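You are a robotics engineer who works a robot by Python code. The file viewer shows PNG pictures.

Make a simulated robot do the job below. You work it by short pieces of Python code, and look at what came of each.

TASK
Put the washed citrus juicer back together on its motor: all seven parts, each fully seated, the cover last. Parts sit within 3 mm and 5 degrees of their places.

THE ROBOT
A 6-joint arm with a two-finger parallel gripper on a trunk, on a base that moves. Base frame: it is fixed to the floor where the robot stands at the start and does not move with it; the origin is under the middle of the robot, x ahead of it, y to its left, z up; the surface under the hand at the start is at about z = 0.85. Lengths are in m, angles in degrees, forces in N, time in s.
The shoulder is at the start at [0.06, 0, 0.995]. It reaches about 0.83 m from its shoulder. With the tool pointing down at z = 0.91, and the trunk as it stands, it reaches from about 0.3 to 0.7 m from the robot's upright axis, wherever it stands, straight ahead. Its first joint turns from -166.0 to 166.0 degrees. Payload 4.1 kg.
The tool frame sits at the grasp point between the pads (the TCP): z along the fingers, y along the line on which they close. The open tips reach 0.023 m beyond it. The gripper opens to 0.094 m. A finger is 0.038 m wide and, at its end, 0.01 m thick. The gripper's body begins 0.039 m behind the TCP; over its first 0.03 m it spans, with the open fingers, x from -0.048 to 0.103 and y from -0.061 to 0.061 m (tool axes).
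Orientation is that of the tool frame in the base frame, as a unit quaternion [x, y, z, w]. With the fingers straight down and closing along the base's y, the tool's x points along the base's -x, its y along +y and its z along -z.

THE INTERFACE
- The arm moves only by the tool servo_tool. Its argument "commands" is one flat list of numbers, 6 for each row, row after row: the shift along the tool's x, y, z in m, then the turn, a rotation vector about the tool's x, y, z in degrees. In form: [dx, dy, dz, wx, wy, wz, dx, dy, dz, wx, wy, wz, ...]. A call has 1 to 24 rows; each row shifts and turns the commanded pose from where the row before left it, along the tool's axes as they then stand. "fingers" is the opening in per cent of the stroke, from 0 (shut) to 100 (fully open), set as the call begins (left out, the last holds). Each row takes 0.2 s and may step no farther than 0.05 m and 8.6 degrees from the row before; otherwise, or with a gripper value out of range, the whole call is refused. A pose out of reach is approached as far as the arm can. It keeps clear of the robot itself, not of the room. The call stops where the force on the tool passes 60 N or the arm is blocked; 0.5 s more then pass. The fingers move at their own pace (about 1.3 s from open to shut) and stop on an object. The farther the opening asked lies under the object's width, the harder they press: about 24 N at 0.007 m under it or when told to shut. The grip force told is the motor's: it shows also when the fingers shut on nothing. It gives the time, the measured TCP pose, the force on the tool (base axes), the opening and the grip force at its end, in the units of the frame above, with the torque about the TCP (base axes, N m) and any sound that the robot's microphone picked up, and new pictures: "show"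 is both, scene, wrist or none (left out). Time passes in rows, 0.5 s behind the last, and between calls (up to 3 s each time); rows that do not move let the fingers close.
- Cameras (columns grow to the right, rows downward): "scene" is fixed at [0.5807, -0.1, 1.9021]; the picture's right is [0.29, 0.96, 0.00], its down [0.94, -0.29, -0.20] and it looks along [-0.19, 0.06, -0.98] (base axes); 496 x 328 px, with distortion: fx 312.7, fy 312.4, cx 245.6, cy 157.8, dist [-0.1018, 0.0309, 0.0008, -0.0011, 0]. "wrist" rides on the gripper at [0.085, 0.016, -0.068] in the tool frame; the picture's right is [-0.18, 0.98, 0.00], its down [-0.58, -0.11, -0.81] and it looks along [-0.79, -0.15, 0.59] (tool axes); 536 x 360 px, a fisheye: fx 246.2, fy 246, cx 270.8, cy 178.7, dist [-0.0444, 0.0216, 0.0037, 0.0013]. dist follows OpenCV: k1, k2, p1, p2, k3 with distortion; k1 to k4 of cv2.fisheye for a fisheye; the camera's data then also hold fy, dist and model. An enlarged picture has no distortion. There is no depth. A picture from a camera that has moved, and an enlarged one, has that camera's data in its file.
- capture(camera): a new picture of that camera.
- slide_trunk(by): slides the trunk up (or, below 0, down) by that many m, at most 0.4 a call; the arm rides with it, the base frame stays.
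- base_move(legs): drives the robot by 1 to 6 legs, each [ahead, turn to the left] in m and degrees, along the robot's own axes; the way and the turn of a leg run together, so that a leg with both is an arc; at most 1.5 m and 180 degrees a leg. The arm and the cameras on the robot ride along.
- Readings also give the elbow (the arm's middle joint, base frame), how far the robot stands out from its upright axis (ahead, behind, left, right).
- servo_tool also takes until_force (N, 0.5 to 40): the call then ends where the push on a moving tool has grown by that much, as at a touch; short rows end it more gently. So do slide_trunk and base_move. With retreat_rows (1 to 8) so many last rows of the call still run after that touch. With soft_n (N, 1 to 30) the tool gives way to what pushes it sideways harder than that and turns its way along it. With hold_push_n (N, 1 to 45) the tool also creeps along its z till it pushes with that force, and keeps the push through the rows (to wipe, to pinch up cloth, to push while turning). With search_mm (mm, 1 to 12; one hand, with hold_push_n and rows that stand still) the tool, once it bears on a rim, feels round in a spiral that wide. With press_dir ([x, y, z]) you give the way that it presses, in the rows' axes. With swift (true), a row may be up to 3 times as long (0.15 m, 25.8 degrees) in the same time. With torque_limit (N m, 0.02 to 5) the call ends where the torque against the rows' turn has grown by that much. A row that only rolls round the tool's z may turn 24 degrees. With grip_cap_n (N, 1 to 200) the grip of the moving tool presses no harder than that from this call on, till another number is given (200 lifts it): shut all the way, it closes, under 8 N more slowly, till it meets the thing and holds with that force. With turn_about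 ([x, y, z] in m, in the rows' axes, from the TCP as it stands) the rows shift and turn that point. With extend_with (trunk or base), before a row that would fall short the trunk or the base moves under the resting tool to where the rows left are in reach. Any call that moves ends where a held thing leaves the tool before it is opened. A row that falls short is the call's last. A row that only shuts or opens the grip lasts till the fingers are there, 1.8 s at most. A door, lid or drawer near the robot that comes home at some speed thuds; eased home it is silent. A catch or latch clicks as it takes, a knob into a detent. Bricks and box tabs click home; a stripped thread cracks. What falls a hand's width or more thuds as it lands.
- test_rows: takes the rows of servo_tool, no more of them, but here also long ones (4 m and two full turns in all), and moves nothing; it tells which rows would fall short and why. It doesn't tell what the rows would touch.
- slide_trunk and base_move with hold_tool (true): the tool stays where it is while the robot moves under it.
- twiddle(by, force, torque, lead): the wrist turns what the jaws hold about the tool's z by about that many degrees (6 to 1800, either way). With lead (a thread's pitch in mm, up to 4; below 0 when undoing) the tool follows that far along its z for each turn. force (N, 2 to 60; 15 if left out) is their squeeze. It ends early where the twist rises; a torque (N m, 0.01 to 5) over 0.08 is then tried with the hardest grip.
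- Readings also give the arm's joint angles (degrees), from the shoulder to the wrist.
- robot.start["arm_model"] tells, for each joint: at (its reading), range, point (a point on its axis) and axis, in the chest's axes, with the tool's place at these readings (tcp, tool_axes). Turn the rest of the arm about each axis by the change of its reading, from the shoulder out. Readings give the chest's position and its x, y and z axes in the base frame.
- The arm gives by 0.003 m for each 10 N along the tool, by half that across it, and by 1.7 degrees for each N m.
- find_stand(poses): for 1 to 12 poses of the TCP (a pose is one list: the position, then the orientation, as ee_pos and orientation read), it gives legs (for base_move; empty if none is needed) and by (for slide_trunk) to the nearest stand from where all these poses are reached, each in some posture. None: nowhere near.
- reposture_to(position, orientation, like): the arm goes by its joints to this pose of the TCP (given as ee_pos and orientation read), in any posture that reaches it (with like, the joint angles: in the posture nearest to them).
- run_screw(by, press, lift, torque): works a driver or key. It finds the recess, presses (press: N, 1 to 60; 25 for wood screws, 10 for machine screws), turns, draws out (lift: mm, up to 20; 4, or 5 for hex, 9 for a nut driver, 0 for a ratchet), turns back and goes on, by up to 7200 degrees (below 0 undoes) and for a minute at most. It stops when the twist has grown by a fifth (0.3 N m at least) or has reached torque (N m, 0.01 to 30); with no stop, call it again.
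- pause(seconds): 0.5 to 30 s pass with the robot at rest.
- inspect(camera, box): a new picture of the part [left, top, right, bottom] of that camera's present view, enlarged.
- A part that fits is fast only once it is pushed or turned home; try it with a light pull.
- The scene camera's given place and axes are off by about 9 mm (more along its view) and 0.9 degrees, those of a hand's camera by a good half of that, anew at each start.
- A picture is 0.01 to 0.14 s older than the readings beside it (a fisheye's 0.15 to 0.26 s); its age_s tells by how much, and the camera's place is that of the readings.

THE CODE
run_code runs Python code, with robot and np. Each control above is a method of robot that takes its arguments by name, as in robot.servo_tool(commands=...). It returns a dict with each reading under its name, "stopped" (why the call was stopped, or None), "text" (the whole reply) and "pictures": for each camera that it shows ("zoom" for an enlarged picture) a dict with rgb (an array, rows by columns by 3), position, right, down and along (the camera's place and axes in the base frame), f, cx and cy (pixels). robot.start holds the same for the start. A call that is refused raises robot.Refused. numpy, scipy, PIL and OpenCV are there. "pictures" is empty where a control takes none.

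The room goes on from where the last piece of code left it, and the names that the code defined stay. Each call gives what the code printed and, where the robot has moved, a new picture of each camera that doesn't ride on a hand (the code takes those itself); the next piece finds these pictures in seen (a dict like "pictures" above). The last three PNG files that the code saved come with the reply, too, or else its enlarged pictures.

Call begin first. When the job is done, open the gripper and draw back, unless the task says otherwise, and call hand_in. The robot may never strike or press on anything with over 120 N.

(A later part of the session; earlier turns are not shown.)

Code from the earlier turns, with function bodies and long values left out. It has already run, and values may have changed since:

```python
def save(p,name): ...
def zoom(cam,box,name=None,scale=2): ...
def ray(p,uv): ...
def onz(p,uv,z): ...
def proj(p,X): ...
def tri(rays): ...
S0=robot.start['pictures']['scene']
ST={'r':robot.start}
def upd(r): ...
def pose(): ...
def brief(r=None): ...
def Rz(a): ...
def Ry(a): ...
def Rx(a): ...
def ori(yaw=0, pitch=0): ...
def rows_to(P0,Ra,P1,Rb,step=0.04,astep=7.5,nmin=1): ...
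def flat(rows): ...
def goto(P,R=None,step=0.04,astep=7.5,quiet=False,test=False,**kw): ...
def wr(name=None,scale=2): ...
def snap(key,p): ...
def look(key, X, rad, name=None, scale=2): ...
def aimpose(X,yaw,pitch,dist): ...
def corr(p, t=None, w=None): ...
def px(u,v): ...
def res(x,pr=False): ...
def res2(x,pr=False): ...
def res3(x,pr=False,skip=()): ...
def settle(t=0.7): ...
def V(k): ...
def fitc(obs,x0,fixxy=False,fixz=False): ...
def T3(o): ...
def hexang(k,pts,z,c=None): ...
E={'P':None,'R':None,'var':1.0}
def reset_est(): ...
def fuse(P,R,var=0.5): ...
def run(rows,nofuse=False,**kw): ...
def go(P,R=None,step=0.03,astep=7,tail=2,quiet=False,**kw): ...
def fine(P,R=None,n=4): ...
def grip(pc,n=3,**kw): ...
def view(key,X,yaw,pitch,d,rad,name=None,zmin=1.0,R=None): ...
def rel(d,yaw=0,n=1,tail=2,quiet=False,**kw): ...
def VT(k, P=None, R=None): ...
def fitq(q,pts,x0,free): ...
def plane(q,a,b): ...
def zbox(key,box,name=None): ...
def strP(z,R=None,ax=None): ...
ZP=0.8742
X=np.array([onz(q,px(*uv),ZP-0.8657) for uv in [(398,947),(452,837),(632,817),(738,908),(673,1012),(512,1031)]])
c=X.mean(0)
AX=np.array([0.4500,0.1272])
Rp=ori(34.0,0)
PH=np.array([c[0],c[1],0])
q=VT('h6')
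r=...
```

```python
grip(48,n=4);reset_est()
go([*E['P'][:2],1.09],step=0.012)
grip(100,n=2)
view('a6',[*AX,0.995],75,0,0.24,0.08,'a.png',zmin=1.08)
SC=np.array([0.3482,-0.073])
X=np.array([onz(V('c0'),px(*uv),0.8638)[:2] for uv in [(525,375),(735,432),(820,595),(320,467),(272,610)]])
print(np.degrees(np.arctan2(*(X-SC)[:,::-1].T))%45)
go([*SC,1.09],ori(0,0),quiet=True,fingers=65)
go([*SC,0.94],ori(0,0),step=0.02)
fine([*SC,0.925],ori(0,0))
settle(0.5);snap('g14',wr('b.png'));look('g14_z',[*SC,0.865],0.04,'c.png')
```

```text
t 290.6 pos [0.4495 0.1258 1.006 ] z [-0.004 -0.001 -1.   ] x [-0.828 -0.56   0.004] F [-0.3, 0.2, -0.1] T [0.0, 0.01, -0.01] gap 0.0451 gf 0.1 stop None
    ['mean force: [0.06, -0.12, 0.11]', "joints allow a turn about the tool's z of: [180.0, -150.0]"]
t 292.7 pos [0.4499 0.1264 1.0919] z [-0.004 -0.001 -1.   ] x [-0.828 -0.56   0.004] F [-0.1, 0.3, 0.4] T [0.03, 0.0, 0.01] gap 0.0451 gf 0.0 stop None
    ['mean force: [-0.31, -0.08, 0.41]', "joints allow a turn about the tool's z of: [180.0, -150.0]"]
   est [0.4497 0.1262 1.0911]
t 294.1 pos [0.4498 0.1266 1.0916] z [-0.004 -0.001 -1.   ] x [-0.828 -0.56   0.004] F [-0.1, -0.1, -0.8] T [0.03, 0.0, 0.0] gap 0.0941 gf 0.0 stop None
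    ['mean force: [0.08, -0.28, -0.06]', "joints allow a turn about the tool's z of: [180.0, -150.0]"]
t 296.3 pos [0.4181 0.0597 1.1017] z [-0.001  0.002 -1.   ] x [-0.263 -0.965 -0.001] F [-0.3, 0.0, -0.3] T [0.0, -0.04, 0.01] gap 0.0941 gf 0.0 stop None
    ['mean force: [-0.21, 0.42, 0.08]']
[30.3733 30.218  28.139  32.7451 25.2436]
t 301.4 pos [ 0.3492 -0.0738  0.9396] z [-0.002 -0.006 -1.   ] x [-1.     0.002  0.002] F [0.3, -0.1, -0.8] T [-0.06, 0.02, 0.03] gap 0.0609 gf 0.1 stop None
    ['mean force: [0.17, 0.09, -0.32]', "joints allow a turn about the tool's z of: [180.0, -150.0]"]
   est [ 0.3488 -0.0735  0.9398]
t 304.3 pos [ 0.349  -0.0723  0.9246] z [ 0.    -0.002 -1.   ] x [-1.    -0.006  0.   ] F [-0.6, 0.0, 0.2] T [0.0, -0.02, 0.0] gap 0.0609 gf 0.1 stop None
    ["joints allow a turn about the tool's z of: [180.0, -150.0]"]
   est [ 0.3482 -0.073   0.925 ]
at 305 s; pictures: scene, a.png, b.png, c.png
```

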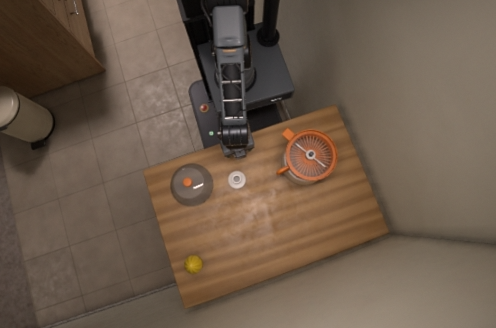

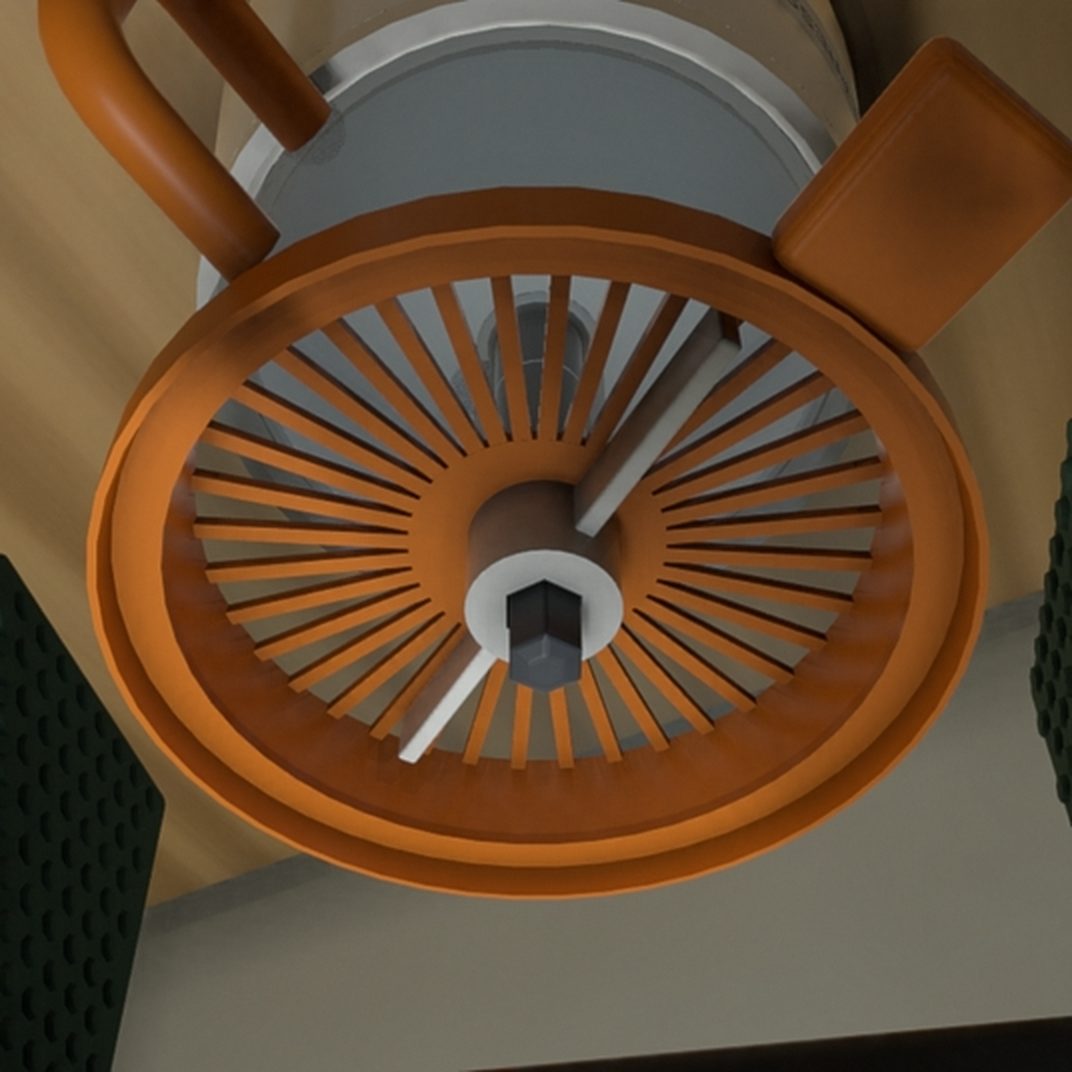

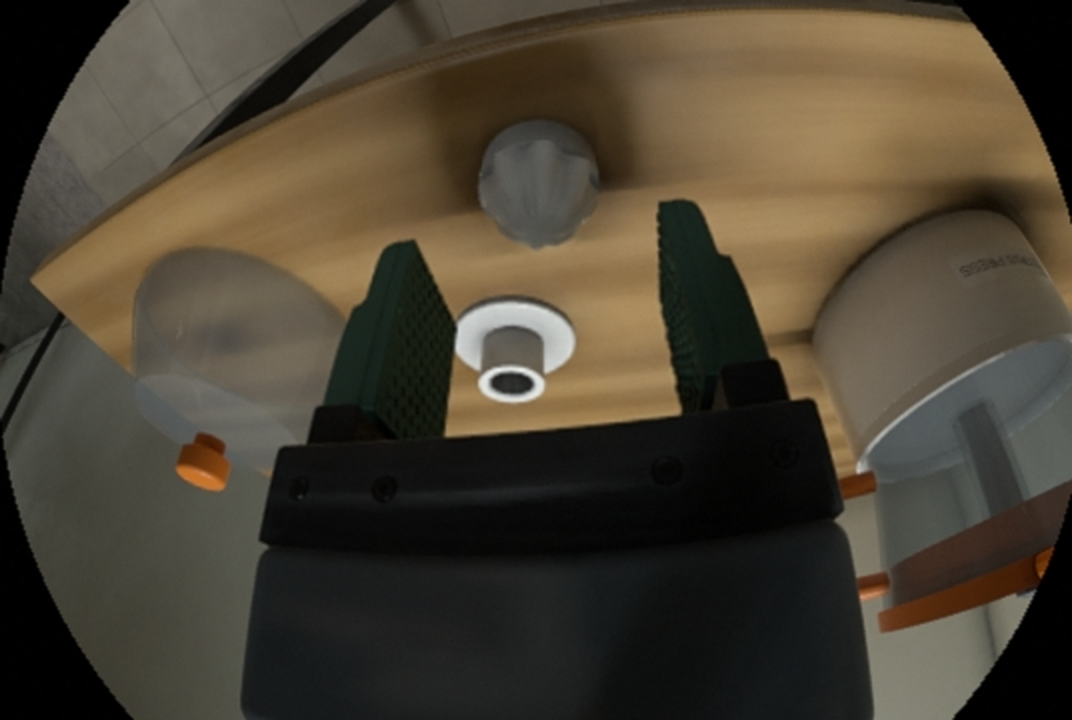

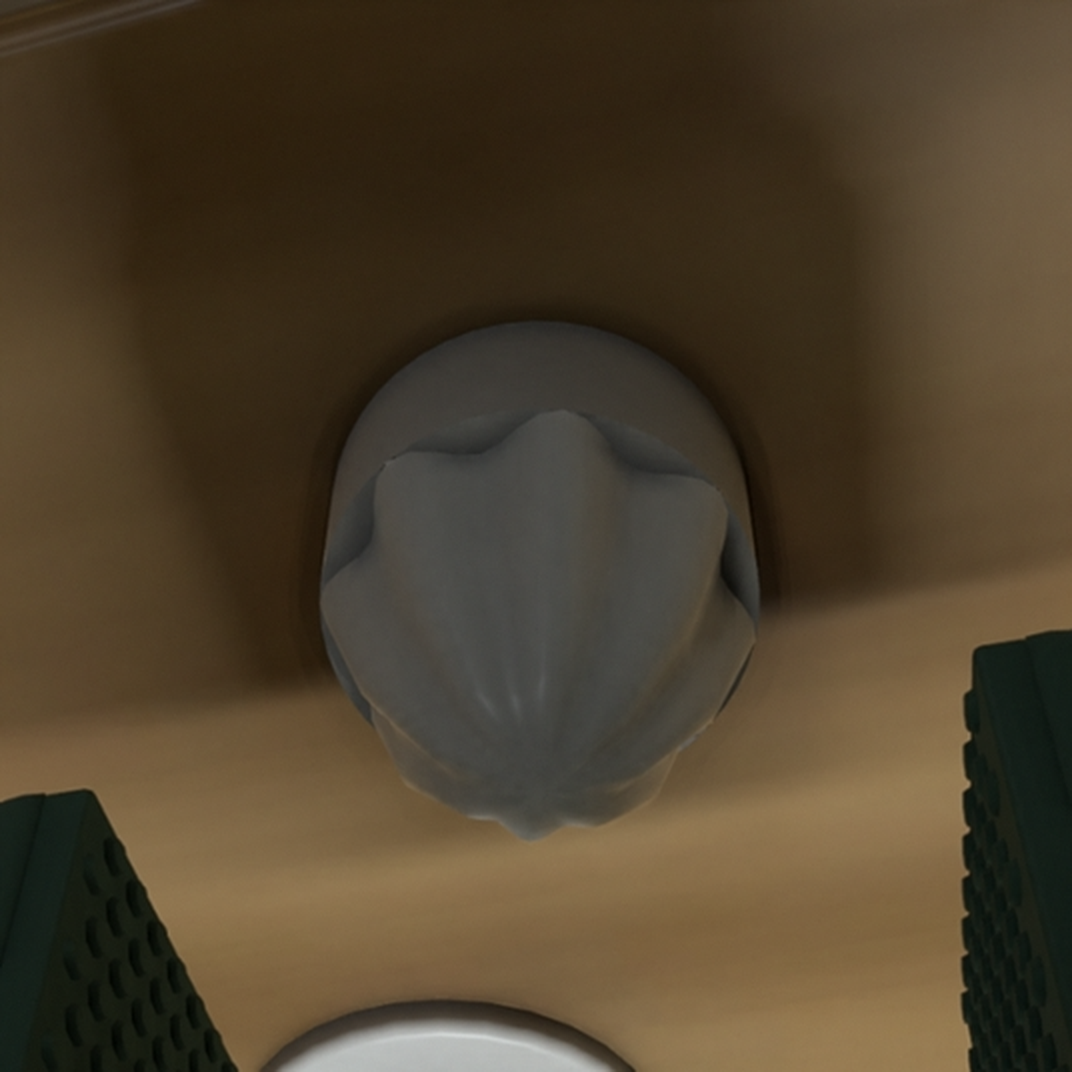

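```python
q=VT('g14_z')
c,e=fitq(q,[(321,600),(390,461),(560,409),(715,487),(759,615),(372,720),(720,715)],[0,0,0.925-0.8638,0.02],[0,1,3]);print(c,e)
d=E['R']@np.array([c[0]-0.0003,c[1],0]);print(d)
r=go([*(E['P'][:2]+d[:2]),0.8745],ori(0,0),step=0.004,until_force=2.5)
if not r['stopped']:
    zbox('h8',[210,85,335,210],'a.png')
    grip(0,n=4);settle(0.5);brief()
    zbox('h9',[210,85,335,210],'b.png')
    rel([0,0,0.04],n=6);settle(0.5)
    zbox('h10',[210,85,335,210],'c.png')
```

```text
[ 0.0009 -0.0016  0.0612  0.0197] 0.12
[-0.0006 -0.0016  0.    ]
t 308.0 pos [ 0.3484 -0.0731  0.875 ] z [ 0.    -0.002 -1.   ] x [-1.    -0.006  0.   ] F [-1.1, 0.5, -0.2] T [-0.02, -0.01, 0.01] gap 0.0609 gf 0.0 stop None
    ['mean force: [0.41, -0.01, -0.45]', "joints allow a turn about the tool's z of: [180.0, -150.0]"]
   est [ 0.3478 -0.0741  0.8747]
t 309.6 pos [ 0.3484 -0.073   0.875 ] z [-0.    -0.002 -1.   ] x [-1.     0.002 -0.   ] F [-0.1, 0.3, 0.1] T [0.01, 0.02, -0.01] gap 0.0402 gf 23.9 stop None
    ['mean force: [-0.03, 0.21, 0.05]', "joints allow a turn about the tool's z of: [180.0, -150.0]"]
t 310.1 pos [ 0.3484 -0.073   0.875 ] z [-0.    -0.002 -1.   ] x [-1.     0.002 -0.   ] F [-0.3, -0.1, 0.7] T [0.02, 0.0, 0.0] gap 0.0402 gf 24.1 stop None
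    ['mean force: [0.13, 0.41, 0.02]']
t 311.8 pos [ 0.3489 -0.0751  0.9157] z [ 0.002 -0.002 -1.   ] x [-1.     0.002 -0.002] F [0.7, 1.1, -0.3] T [-0.02, 0.03, -0.01] gap 0.0402 gf 23.5 stop None
    ['mean force: [-0.25, -0.11, -0.44]', "joints allow a turn about the tool's z of: [180.0, -150.0]"]
at 312 s; pictures: scene, a.png, b.png, c.png
```

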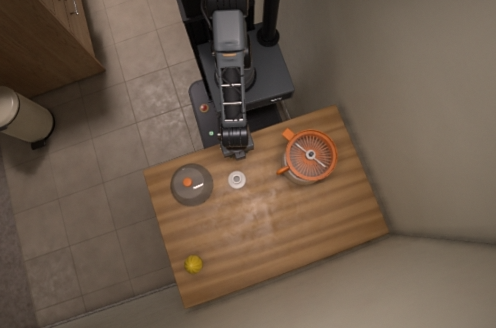

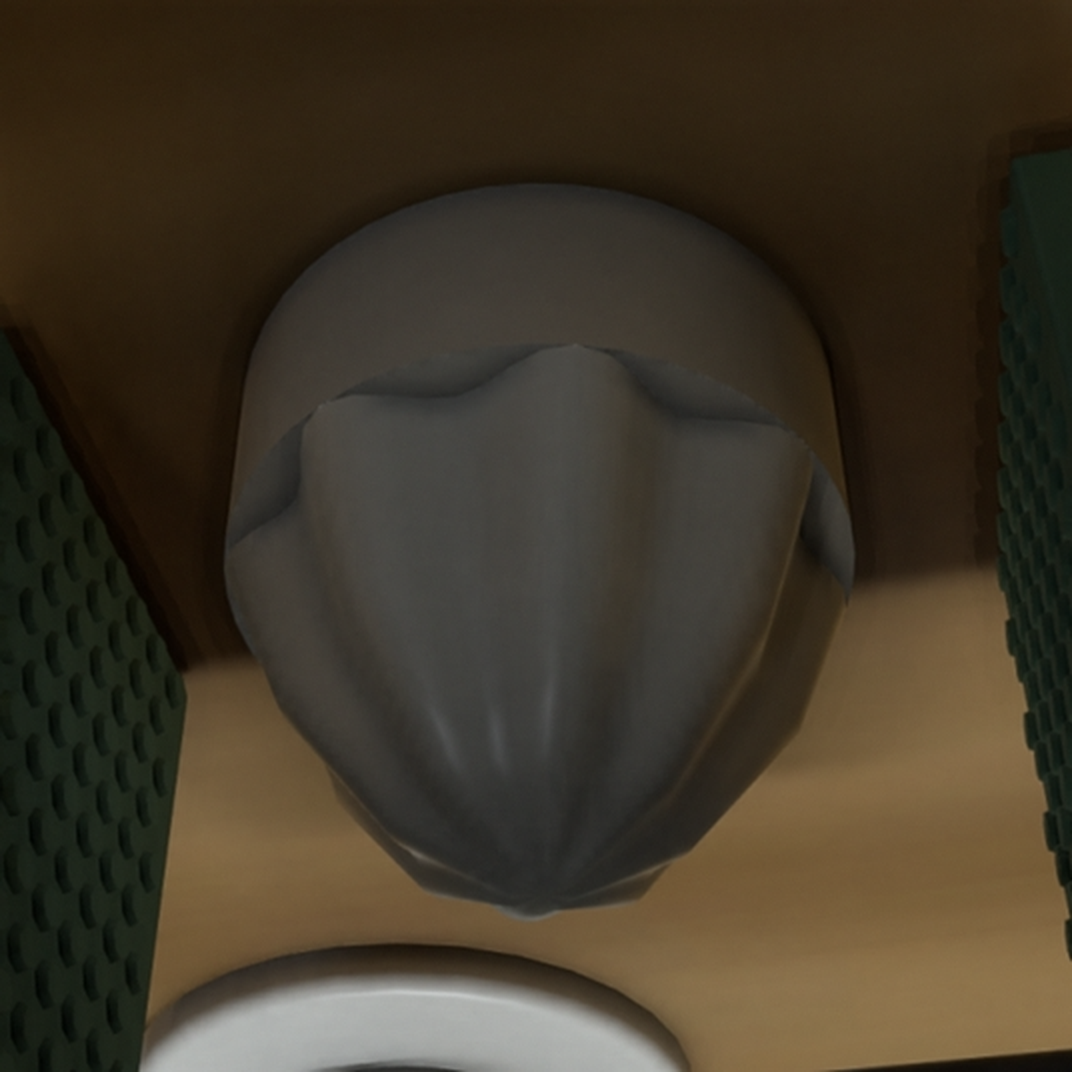

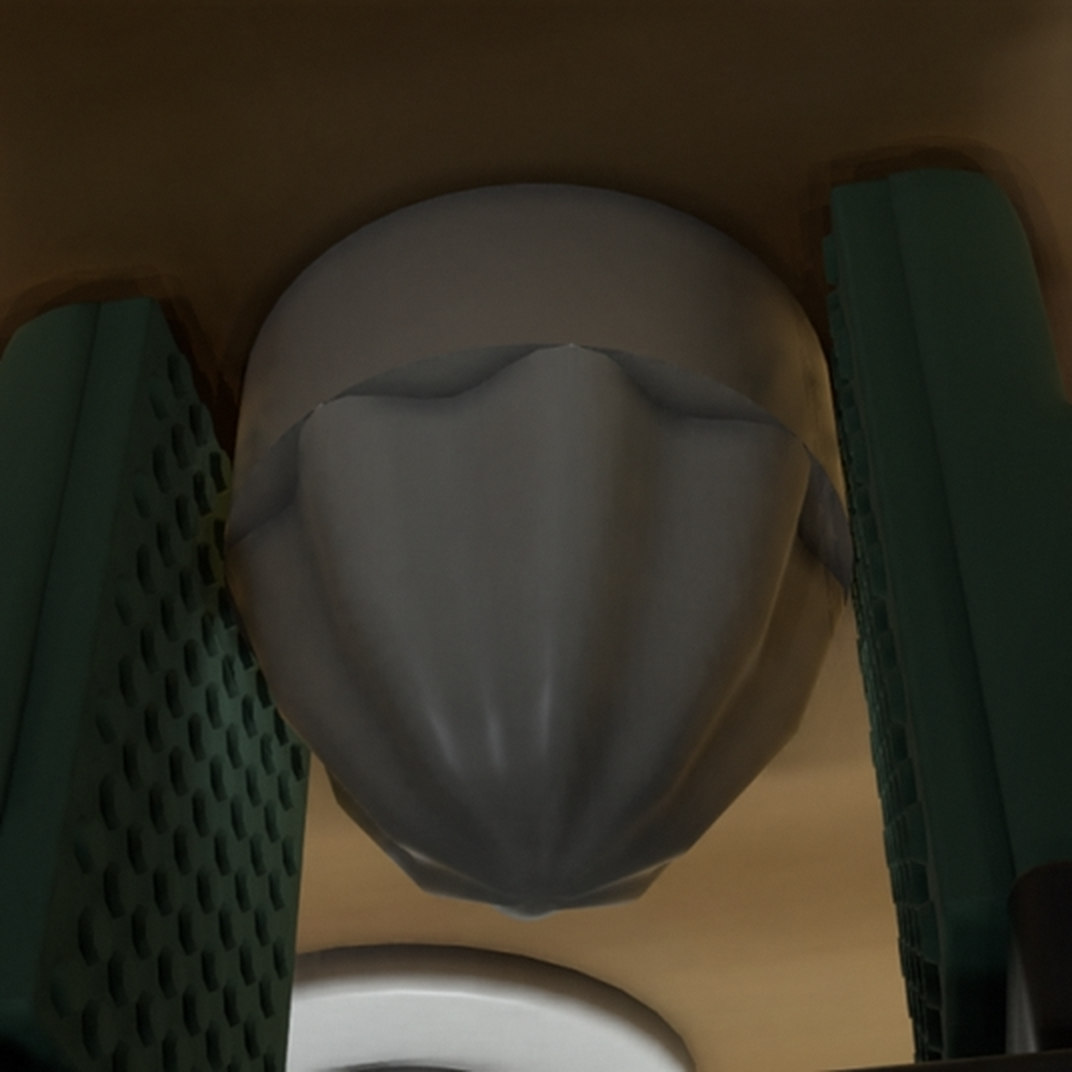

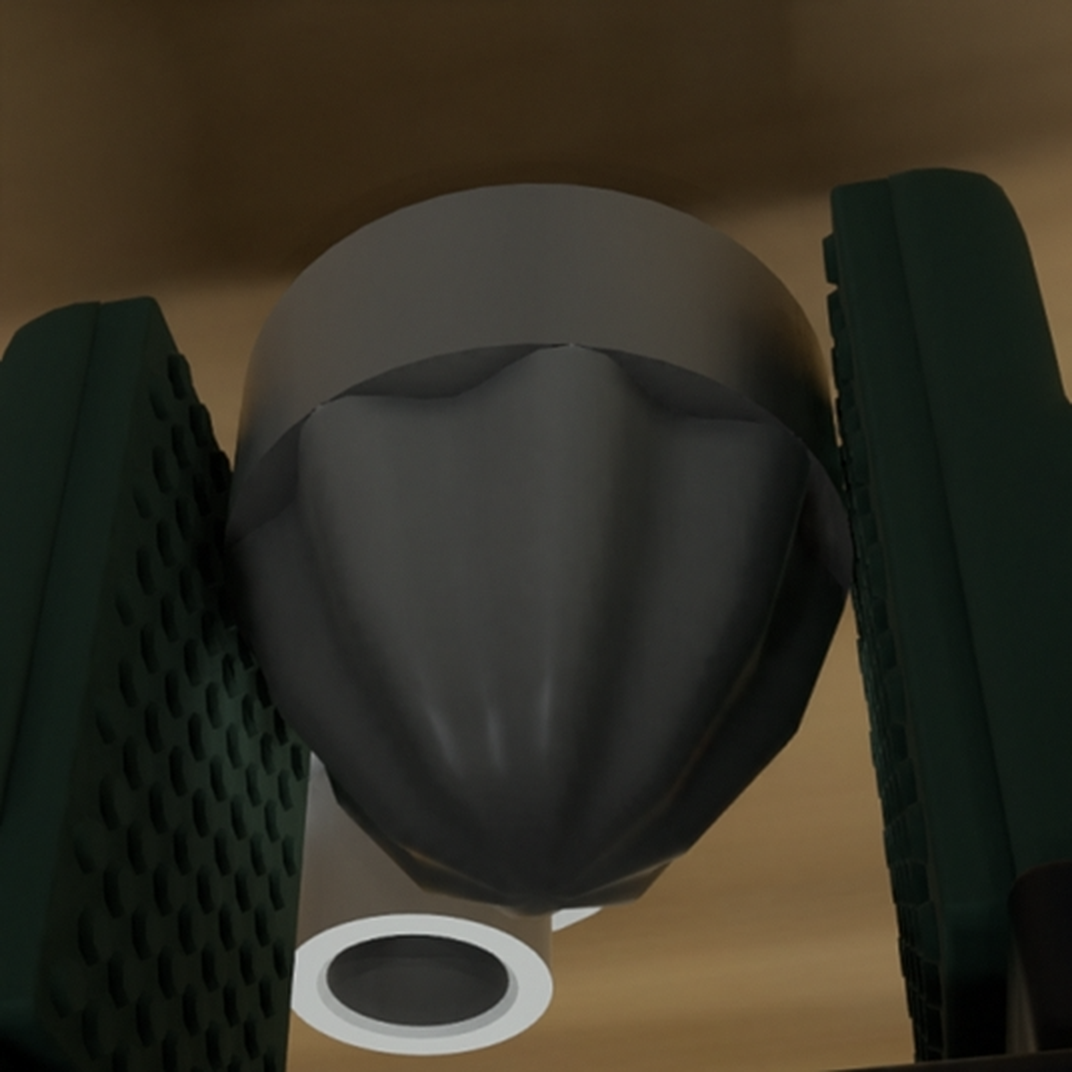

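```python
ZC=0.8749
print('cone in hand',fitq(VT('h10'),[(225,555),(322,404),(572,343),(795,436),(853,560),(450,352),(690,369)],[0,0,ZC-0.8638,0.02],[0,1,3]))
go([0.36,-0.075,1.12],step=0.02)
az=-10.5
def inplane(r,z): return np.array([0.06+r*np.cos(np.radians(az)),r*np.sin(np.radians(az)),z])
WP=[(inplane(0.37,1.16),ori(az,-10)),(inplane(0.47,1.24),ori(az,-55)),(inplane(0.52,1.34),ori(az,-100)),(inplane(0.47,1.45),ori(az,-145))]
rows=[];P,R=E['P'],E['R']
for a,b in WP:
    rows+=rows_to(P,R,a,b,0.1,15);P,R=a,b
print(len(rows),robot.test_rows(commands=flat(rows))['text'])
```

```text
cone in hand (array([0.0016, 0.0003, 0.0111, 0.0196]), np.float64(0.05))
t 315.0 pos [ 0.3607 -0.0757  1.1192] z [-0.    -0.002 -1.   ] x [-1.     0.002 -0.   ] F [0.0, 0.1, -0.5] T [0.01, 0.02, -0.02] gap 0.0402 gf 23.8 stop None
    ['mean force: [0.09, 0.03, 0.34]', "joints allow a turn about the tool's z of: [180.0, -150.0]"]
   est [ 0.3604 -0.0754  1.1195]
12 every row is in reach
at 315 s; pictures: scene
```

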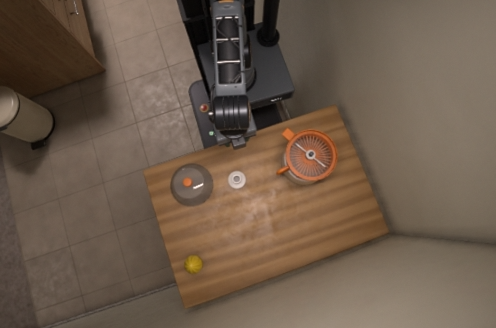

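```python
for a,b in WP:
    r=go(a,b,step=0.02,astep=5,tail=0,quiet=True)
    if r['stopped']: break
settle(0.7);brief();print(ST['r']['joint angles'])
def scene_at(key,X,h=28,name='a.png'):
    c=proj(S0,X)[0];p=zoom('scene',[int(c[0]-h*1.5),int(c[1]-h),int(c[0]+h*1.5),int(c[1]+h)],name);return snap(key,p)
P,R=pose();scene_at('u0',P+R@[0,0,0.026])
```

```text
t 324.3 pos [ 0.5225 -0.0839  1.4496] z [ 0.565 -0.107  0.818] x [ 0.804 -0.152 -0.575] F [0.2, 0.2, 0.0] T [-0.06, -0.01, -0.03] gap 0.0402 gf 23.7 stop None
    ['mean force: [0.0, -0.28, 0.01]']
[10.3, -1.2, 0.0, 97.7, 0.2, -61.3, -0.4]
at 324 s; pictures: scene, a.png
```

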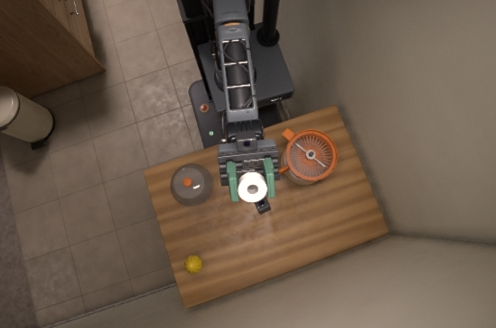

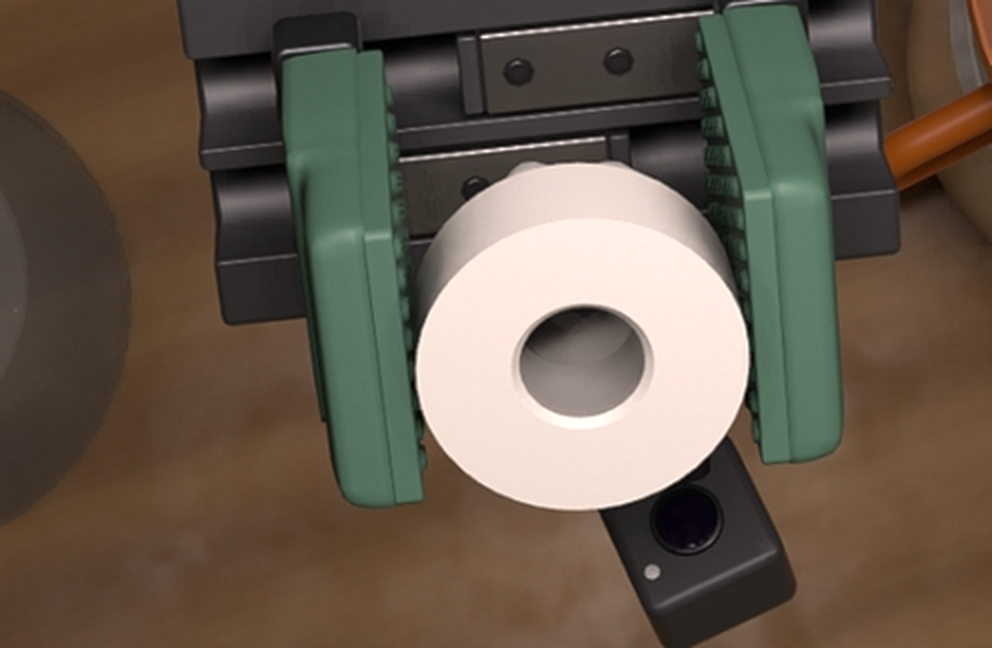

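```python
for a,b in WP[-2::-1]:
    r=go(a,b,step=0.02,astep=5,tail=0,quiet=True)
    if r['stopped']: break
CH=np.array([0.0016,0.0003,0])
Rc=ori(34,0)
AX=np.array([0.4503,0.1268])
go([*(AX-(Rc@CH)[:2]),1.11],Rc,step=0.02,astep=5)
fine([*(AX-(Rc@CH)[:2]),1.075],Rc)
settle(0.5);zbox('h11',[210,85,335,210],'a.png');zbox('h12',[225,50,315,140],'b.png')
```

```text
t 333.9 pos [0.4521 0.1277 1.1108] z [ 0.     0.006 -1.   ] x [-0.831 -0.557 -0.004] F [0.8, 1.1, -1.1] T [0.0, 0.02, -0.02] gap 0.0399 gf 23.7 stop None
    ['mean force: [0.22, 0.5, -0.32]', "joints allow a turn about the tool's z of: [180.0, -150.0]"]
   est [0.452  0.1276 1.1105]
t 337.0 pos [0.4519 0.1273 1.0743] z [-0.001  0.002 -1.   ] x [-0.827 -0.562 -0.001] F [-0.2, 0.7, -0.3] T [-0.01, 0.02, 0.0] gap 0.0399 gf 23.7 stop None
    ["joints allow a turn about the tool's z of: [180.0, -150.0]"]
   est [0.4518 0.1274 1.075 ]
at 337 s; pictures: scene, a.png, b.png
```

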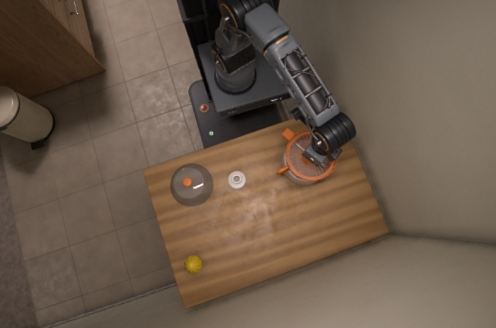

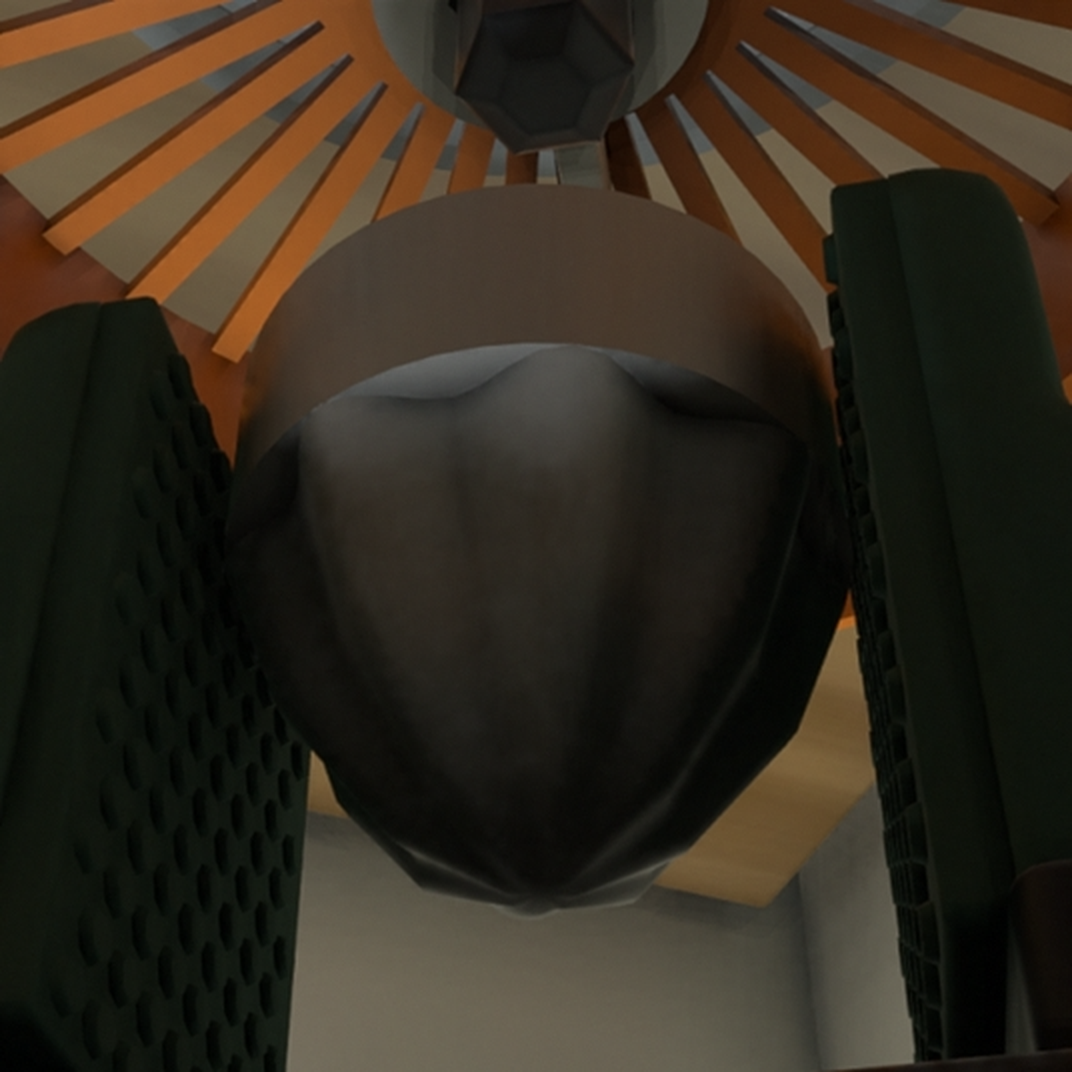

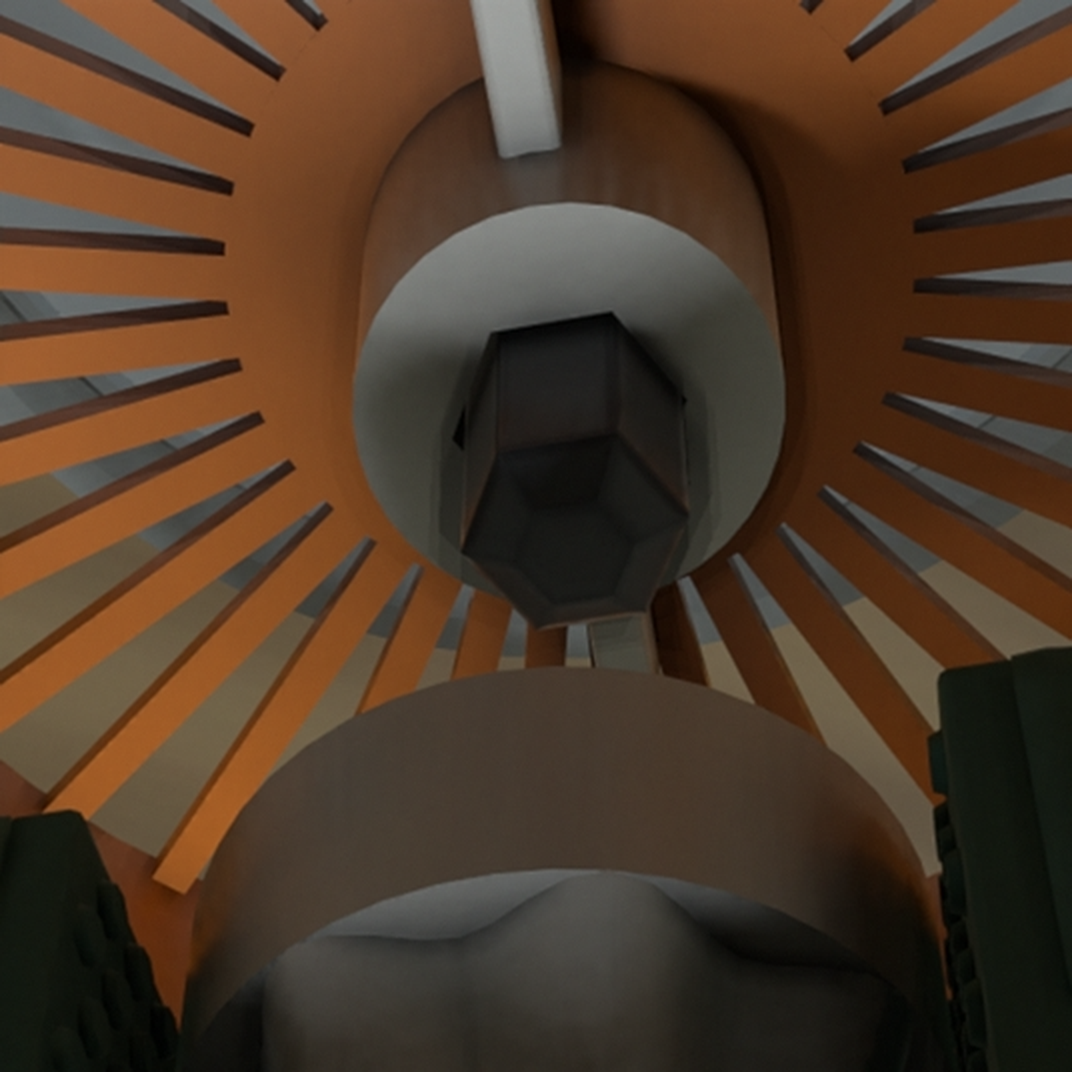

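```python
q=VT('h12');zt=E['P'][2]
t=onz(q,px(573,558),zt-1.0137);print('tip',t)
hb,e=fitq(q,[(353,410),(568,203),(786,400),(420,258),(720,252),(410,548),(730,545)],[0,0,zt-0.9976,0.014],[0,1,3]);print('hub',hb,e)
off=(t[:2]+hb[:2])/2-CH[:2];print(off)
rel(E['R']@np.array([*off,0]),quiet=True)
r=rel([0,0,1.046-E['P'][2]],n=8,until_force=3)
if not r['stopped']:
    r=rel([0,0,1.018-E['P'][2]],n=18,until_force=4)
settle(0.7);brief();zbox('h13',[210,60,335,185],'a.png');wr('b.png')
```

```text
tip [0.0031 0.0011 0.0613]
hub [0.0026 0.0009 0.0774 0.0142] 0.11
[0.0013 0.0007]
t 340.3 pos [0.451  0.1265 1.0456] z [-0.001  0.002 -1.   ] x [-0.827 -0.562 -0.001] F [0.4, 0.0, 0.1] T [-0.03, 0.01, 0.0] gap 0.0399 gf 23.8 stop None
    ['mean force: [-0.22, -0.11, -0.27]', "joints allow a turn about the tool's z of: [180.0, -150.0]"]
t 344.1 pos [0.4501 0.1269 1.0246] z [-0.001  0.002 -1.   ] x [-0.827 -0.562 -0.001] F [-0.2, 0.5, 0.9] T [-0.02, 0.02, 0.0] gap 0.0399 gf 23.7 stop stopped in row 17: the force on the tool changed by as much as was asked; the commanded pose now lies on the row's line, as far along as the tool got
    ["joints allow a turn about the tool's z of: [180.0, -150.0]", 'heard: snap', "stopped in row 17: the force on the tool changed by as much as was asked; the commanded pose now lies on the row's line, as far along as the tool got"]
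t 344.9 pos [0.4501 0.1269 1.0246] z [-0.001  0.002 -1.   ] x [-0.827 -0.562 -0.001] F [-0.5, -0.1, 1.4] T [-0.03, 0.05, 0.01] gap 0.0399 gf 24.0 stop None
    ['mean force: [-0.18, -0.11, 1.7]']
at 345 s; pictures: scene, a.png, b.png
```

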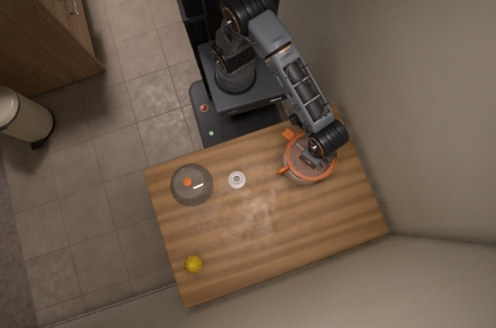

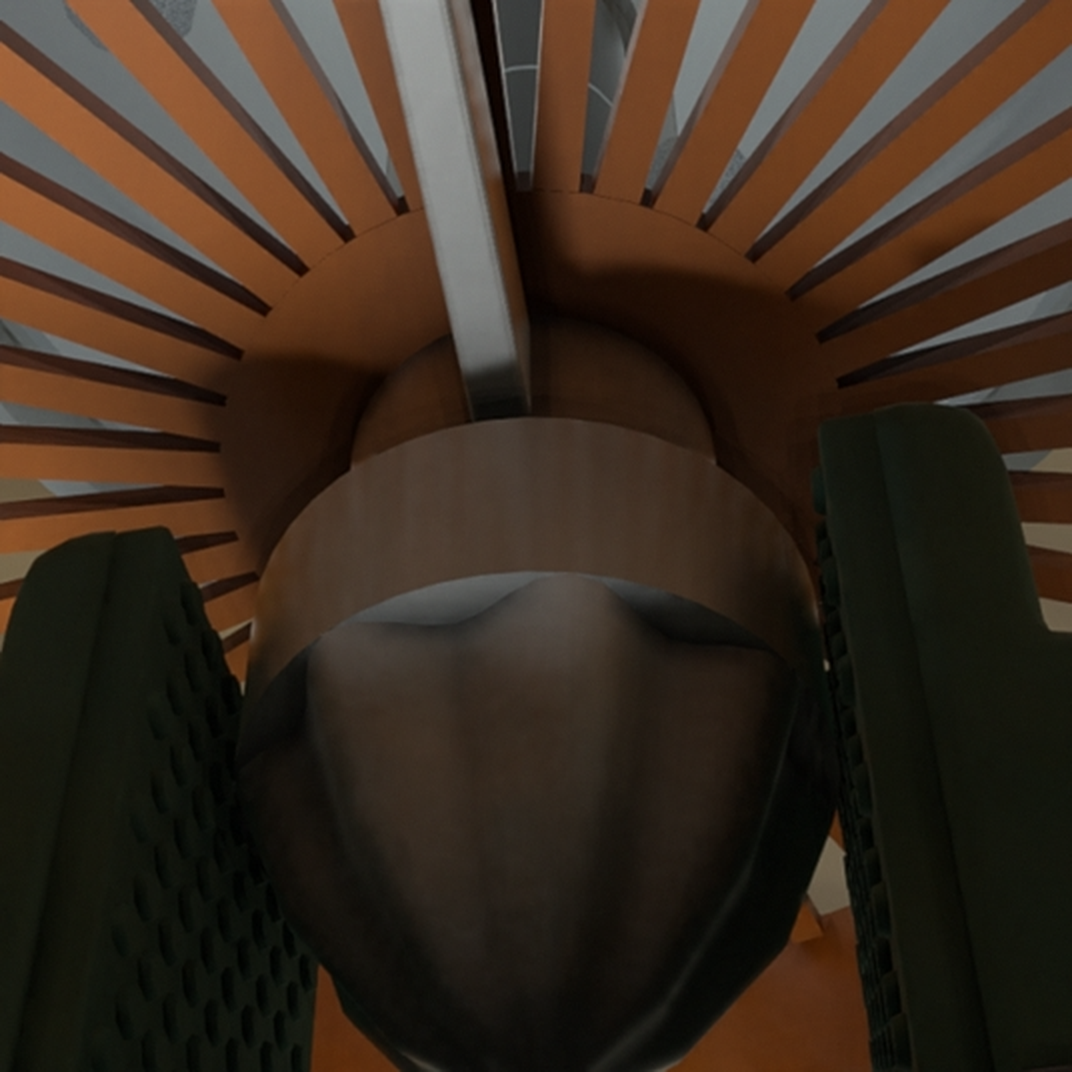

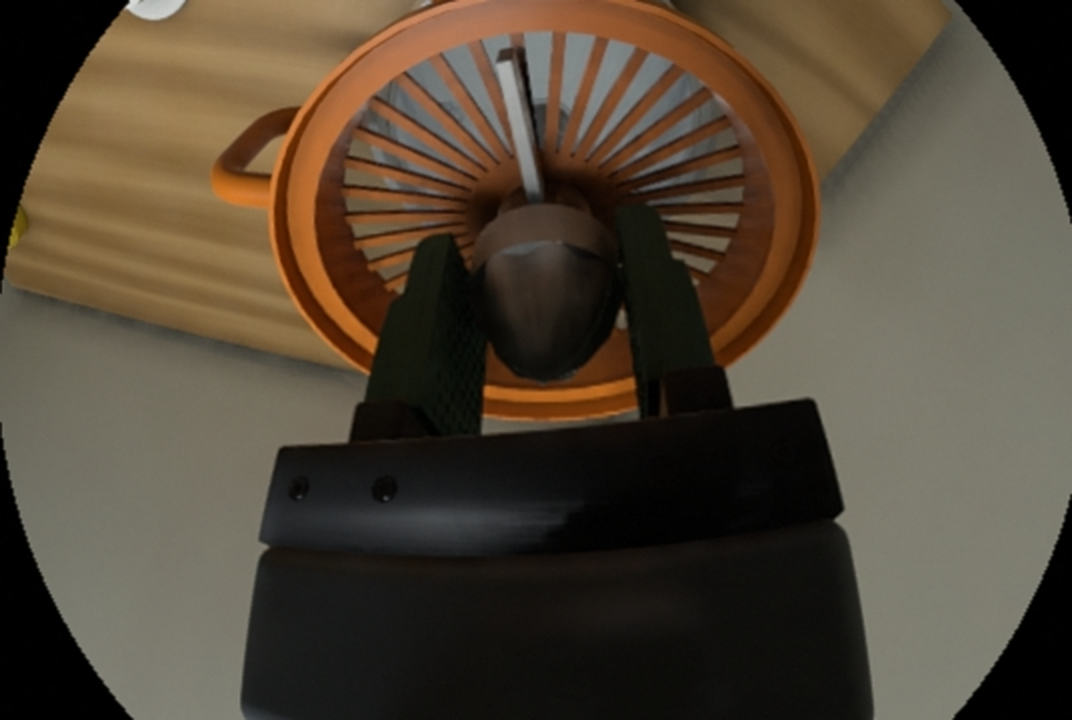

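```python
for i in range(3):
    r=rel([0,0,-0.0014],tail=3)
rel([0,0,0.0046],tail=3)
grip(68,n=4);reset_est()
go([*E['P'][:2],1.10],step=0.012)
grip(100,n=2)
view('a7',[*AX,1.005],0,0,0.24,0.05,'a.png',zmin=1.09)
view('a8',[*AX,1.005],90,-25,0.26,0.06,'b.png',zmin=1.06)
```

```text
t 345.7 pos [0.45   0.1269 1.0246] z [-0.001  0.002 -1.   ] x [-0.827 -0.562 -0.001] F [-0.2, -0.7, 4.5] T [0.01, 0.04, -0.01] gap 0.0399 gf 24.0 stop None
    ['mean force: [0.13, 0.11, 4.87]', "joints allow a turn about the tool's z of: [180.0, -150.0]"]
t 346.6 pos [0.4498 0.1269 1.0246] z [ 0.001  0.002 -1.   ] x [-0.827 -0.562 -0.002] F [0.5, 0.4, 10.2] T [-0.06, 0.05, 0.0] gap 0.0399 gf 23.7 stop None
    ['mean force: [-0.17, -0.12, 9.27]', "joints allow a turn about the tool's z of: [180.0, -150.0]"]
t 347.5 pos [0.4511 0.1263 1.025 ] z [ 0.004  0.001 -1.   ] x [-0.826 -0.563 -0.004] F [1.4, -0.3, 11.9] T [-0.02, -0.03, 0.03] gap 0.0399 gf 24.2 stop None
    ['mean force: [0.86, -0.61, 11.55]', "joints allow a turn about the tool's z of: [180.0, -150.0]"]
t 348.4 pos [0.4478 0.1279 1.0257] z [ 0.004  0.001 -1.   ] x [-0.826 -0.563 -0.004] F [0.6, -0.5, 3.3] T [-0.05, -0.06, -0.01] gap 0.0399 gf 24.6 stop None
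    ['mean force: [0.81, -0.19, 2.85]', "joints allow a turn about the tool's z of: [180.0, -150.0]"]
t 349.8 pos [0.449  0.1264 1.0247] z [ 0.004  0.001 -1.   ] x [-0.826 -0.563 -0.004] F [0.0, 0.0, -0.8] T [-0.01, -0.01, 0.01] gap 0.0643 gf 0.2 stop None
    ['mean force: [0.31, 0.12, 0.92]', "joints allow a turn about the tool's z of: [180.0, -150.0]"]
t 351.7 pos [0.4512 0.1262 1.1008] z [ 0.004  0.001 -1.   ] x [-0.826 -0.563 -0.004] F [-0.7, 0.5, -0.7] T [0.03, 0.03, 0.01] gap 0.0643 gf 0.1 stop None
    ['mean force: [0.08, -0.42, -0.1]', "joints allow a turn about the tool's z of: [180.0, -150.0]"]
   est [0.4503 0.1263 1.1005]
t 352.9 pos [0.4512 0.1263 1.1007] z [ 0.004  0.001 -1.   ] x [-0.826 -0.563 -0.004] F [0.5, -0.2, 0.3] T [0.05, -0.03, -0.03] gap 0.0941 gf 0.1 stop None
    ['mean force: [-0.05, -0.04, -0.11]', "joints allow a turn about the tool's z of: [180.0, -150.0]"]
t 354.9 pos [0.378  0.1402 1.1166] z [-0.006 -0.004 -1.   ] x [-1.    -0.002  0.006] F [0.0, 0.5, -0.2] T [0.02, 0.02, 0.03] gap 0.0941 gf 0.0 stop None
    ['mean force: [-0.06, -0.03, 0.27]']
t 358.7 pos [ 0.4328 -0.0039  1.0815] z [ 0.004  0.425 -0.905] x [-0.005 -0.905 -0.425] F [0.6, -0.7, -0.4] T [0.01, 0.0, -0.02] gap 0.0941 gf 0.1 stop None
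    ['mean force: [-0.1, -0.23, 0.16]']
at 359 s; pictures: scene, a.png, b.png
```

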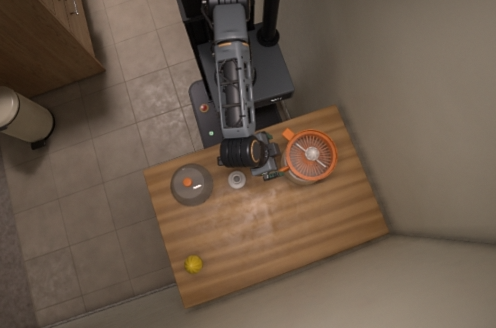

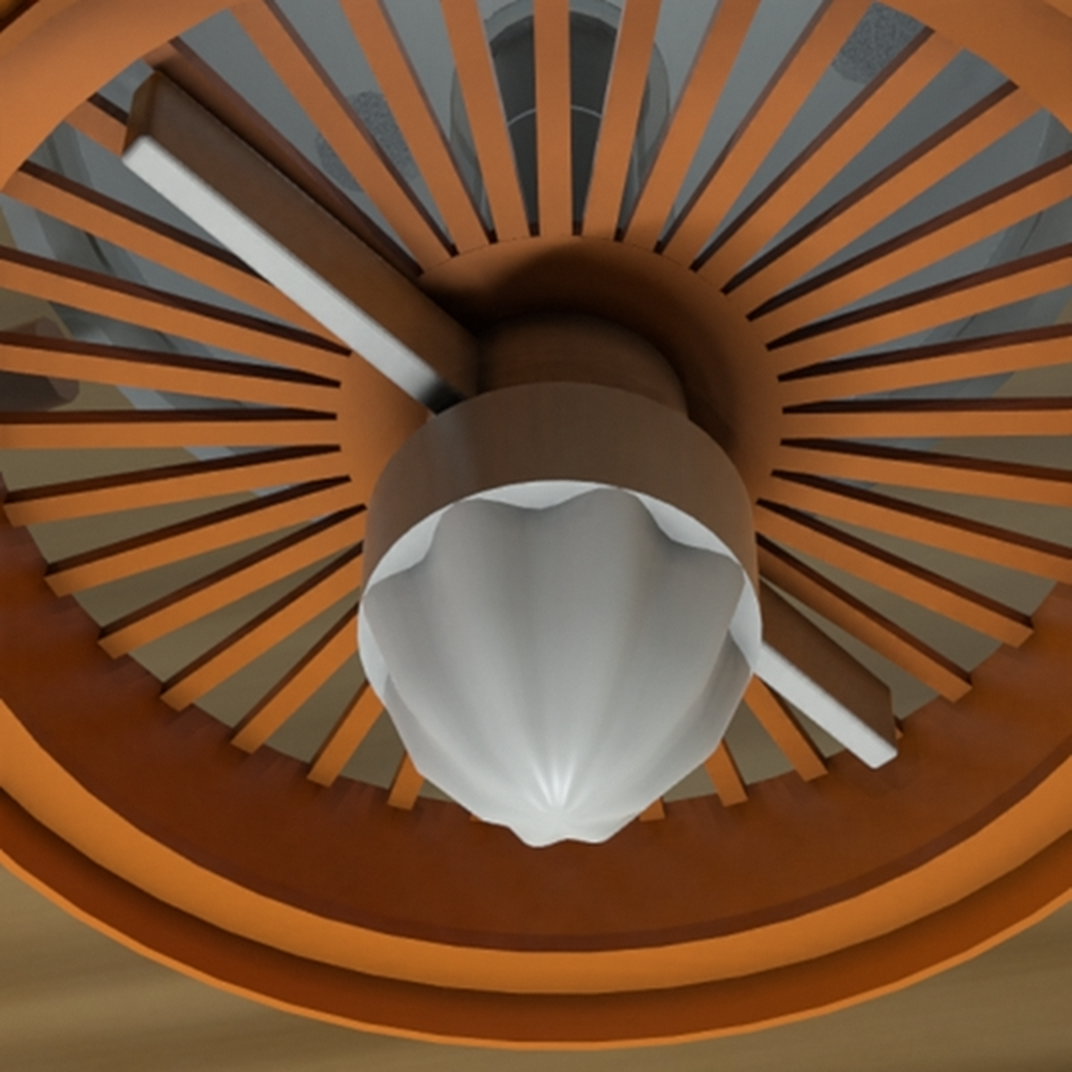

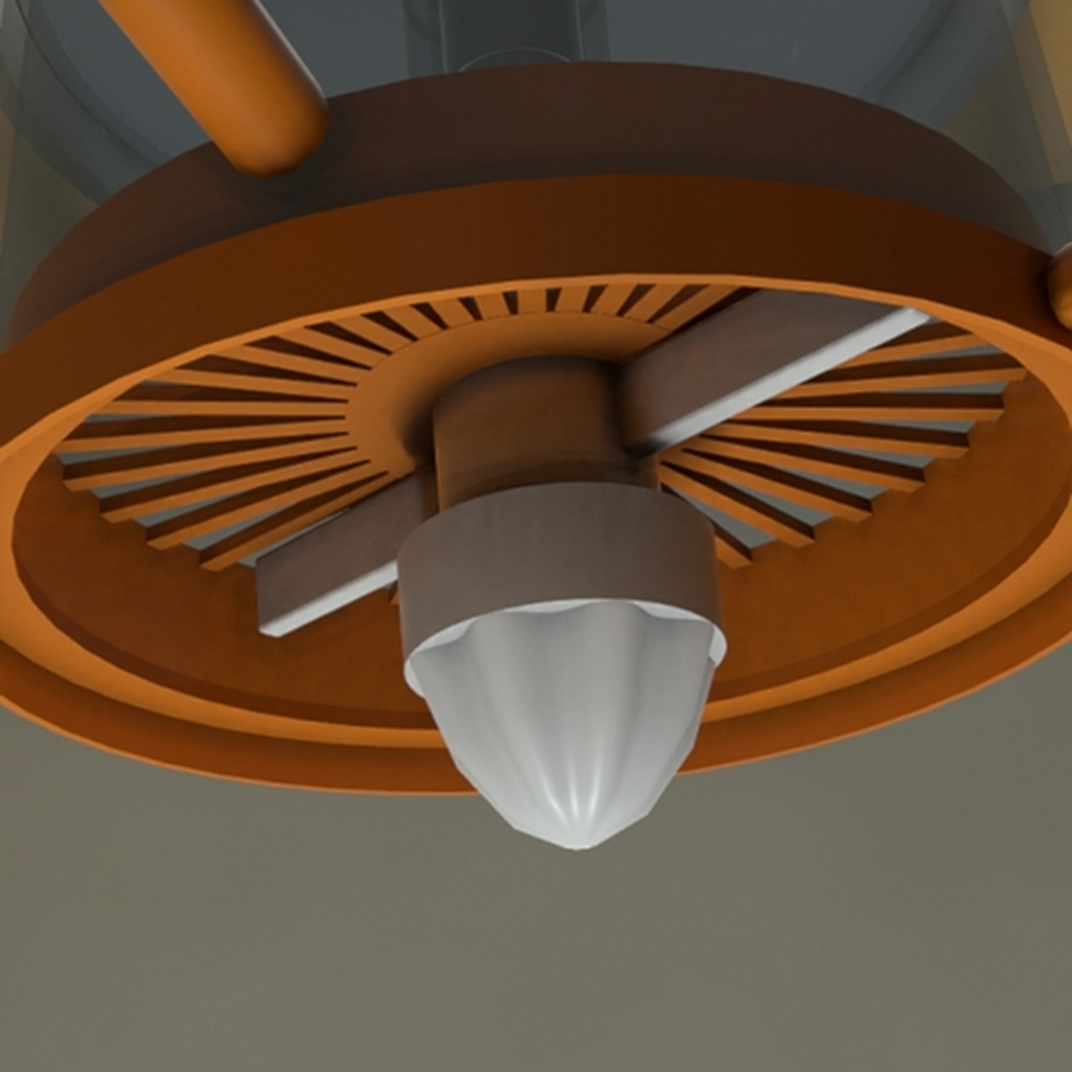

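```python
print('tip',T3({'a7':(556,815),'a8':(578,848)}))
print('skirt',fitc({'a7':[(358,632),(560,480),(762,632)],'a8':[(404,672),(570,598),(726,645)]},[*AX,1.013,0.02]))
BC=np.array([0.6623,-0.3152])
go([0.45,-0.08,1.10],ori(40,0),quiet=True,fingers=90)
go([0.55,-0.24,1.0],ori(-27.6,0))
for pt in (0,-6,-10,-14):
    print(pt,end=' ');goto([*BC,0.876],ori(-27.6,pt),test=True)
```

```text
tip (array([0.449 , 0.1273, 1.0376]), array([0.56, 0.56]))
skirt (array([0.4489, 0.1276, 1.014 , 0.02  ]), np.float64(0.26))
t 363.6 pos [ 0.5487 -0.2402  0.9998] z [ 0.003 -0.005 -1.   ] x [-0.886  0.464 -0.005] F [0.0, 0.1, 0.6] T [0.01, 0.0, -0.01] gap 0.0853 gf 0.0 stop None
    ['mean force: [0.4, -0.5, 0.17]', "joints allow a turn about the tool's z of: [170.0, -170.0]"]
   est [ 0.5492 -0.2401  0.9999]
0 would fall short: row 2 (row 2: the arm is stretched; short by 0.045 m and 0.0 degrees; no clear posture reaches the last pose from here; it does with the base 0.1 m ahead and 0.0 to the left; it does with the tool turned by [-14.0, -27.0, 0.0] degrees about the base axes; with extend_with the robot looks for a place from which the rows are in reach)
-6 would fall short: row 2 (row 2: the arm is stretched; short by 0.02 m and 1.0 degrees; no clear posture reaches the last pose from here; it does with the base 0.1 m ahead and 0.0 to the left; it does with the tool turned by [9.0, -29.0, 2.0] degrees about the base axes; with extend_with the robot looks for a place from which the rows are in reach)
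-10 every row is in reach
-14 every row is in reach
at 364 s; pictures: scene
```

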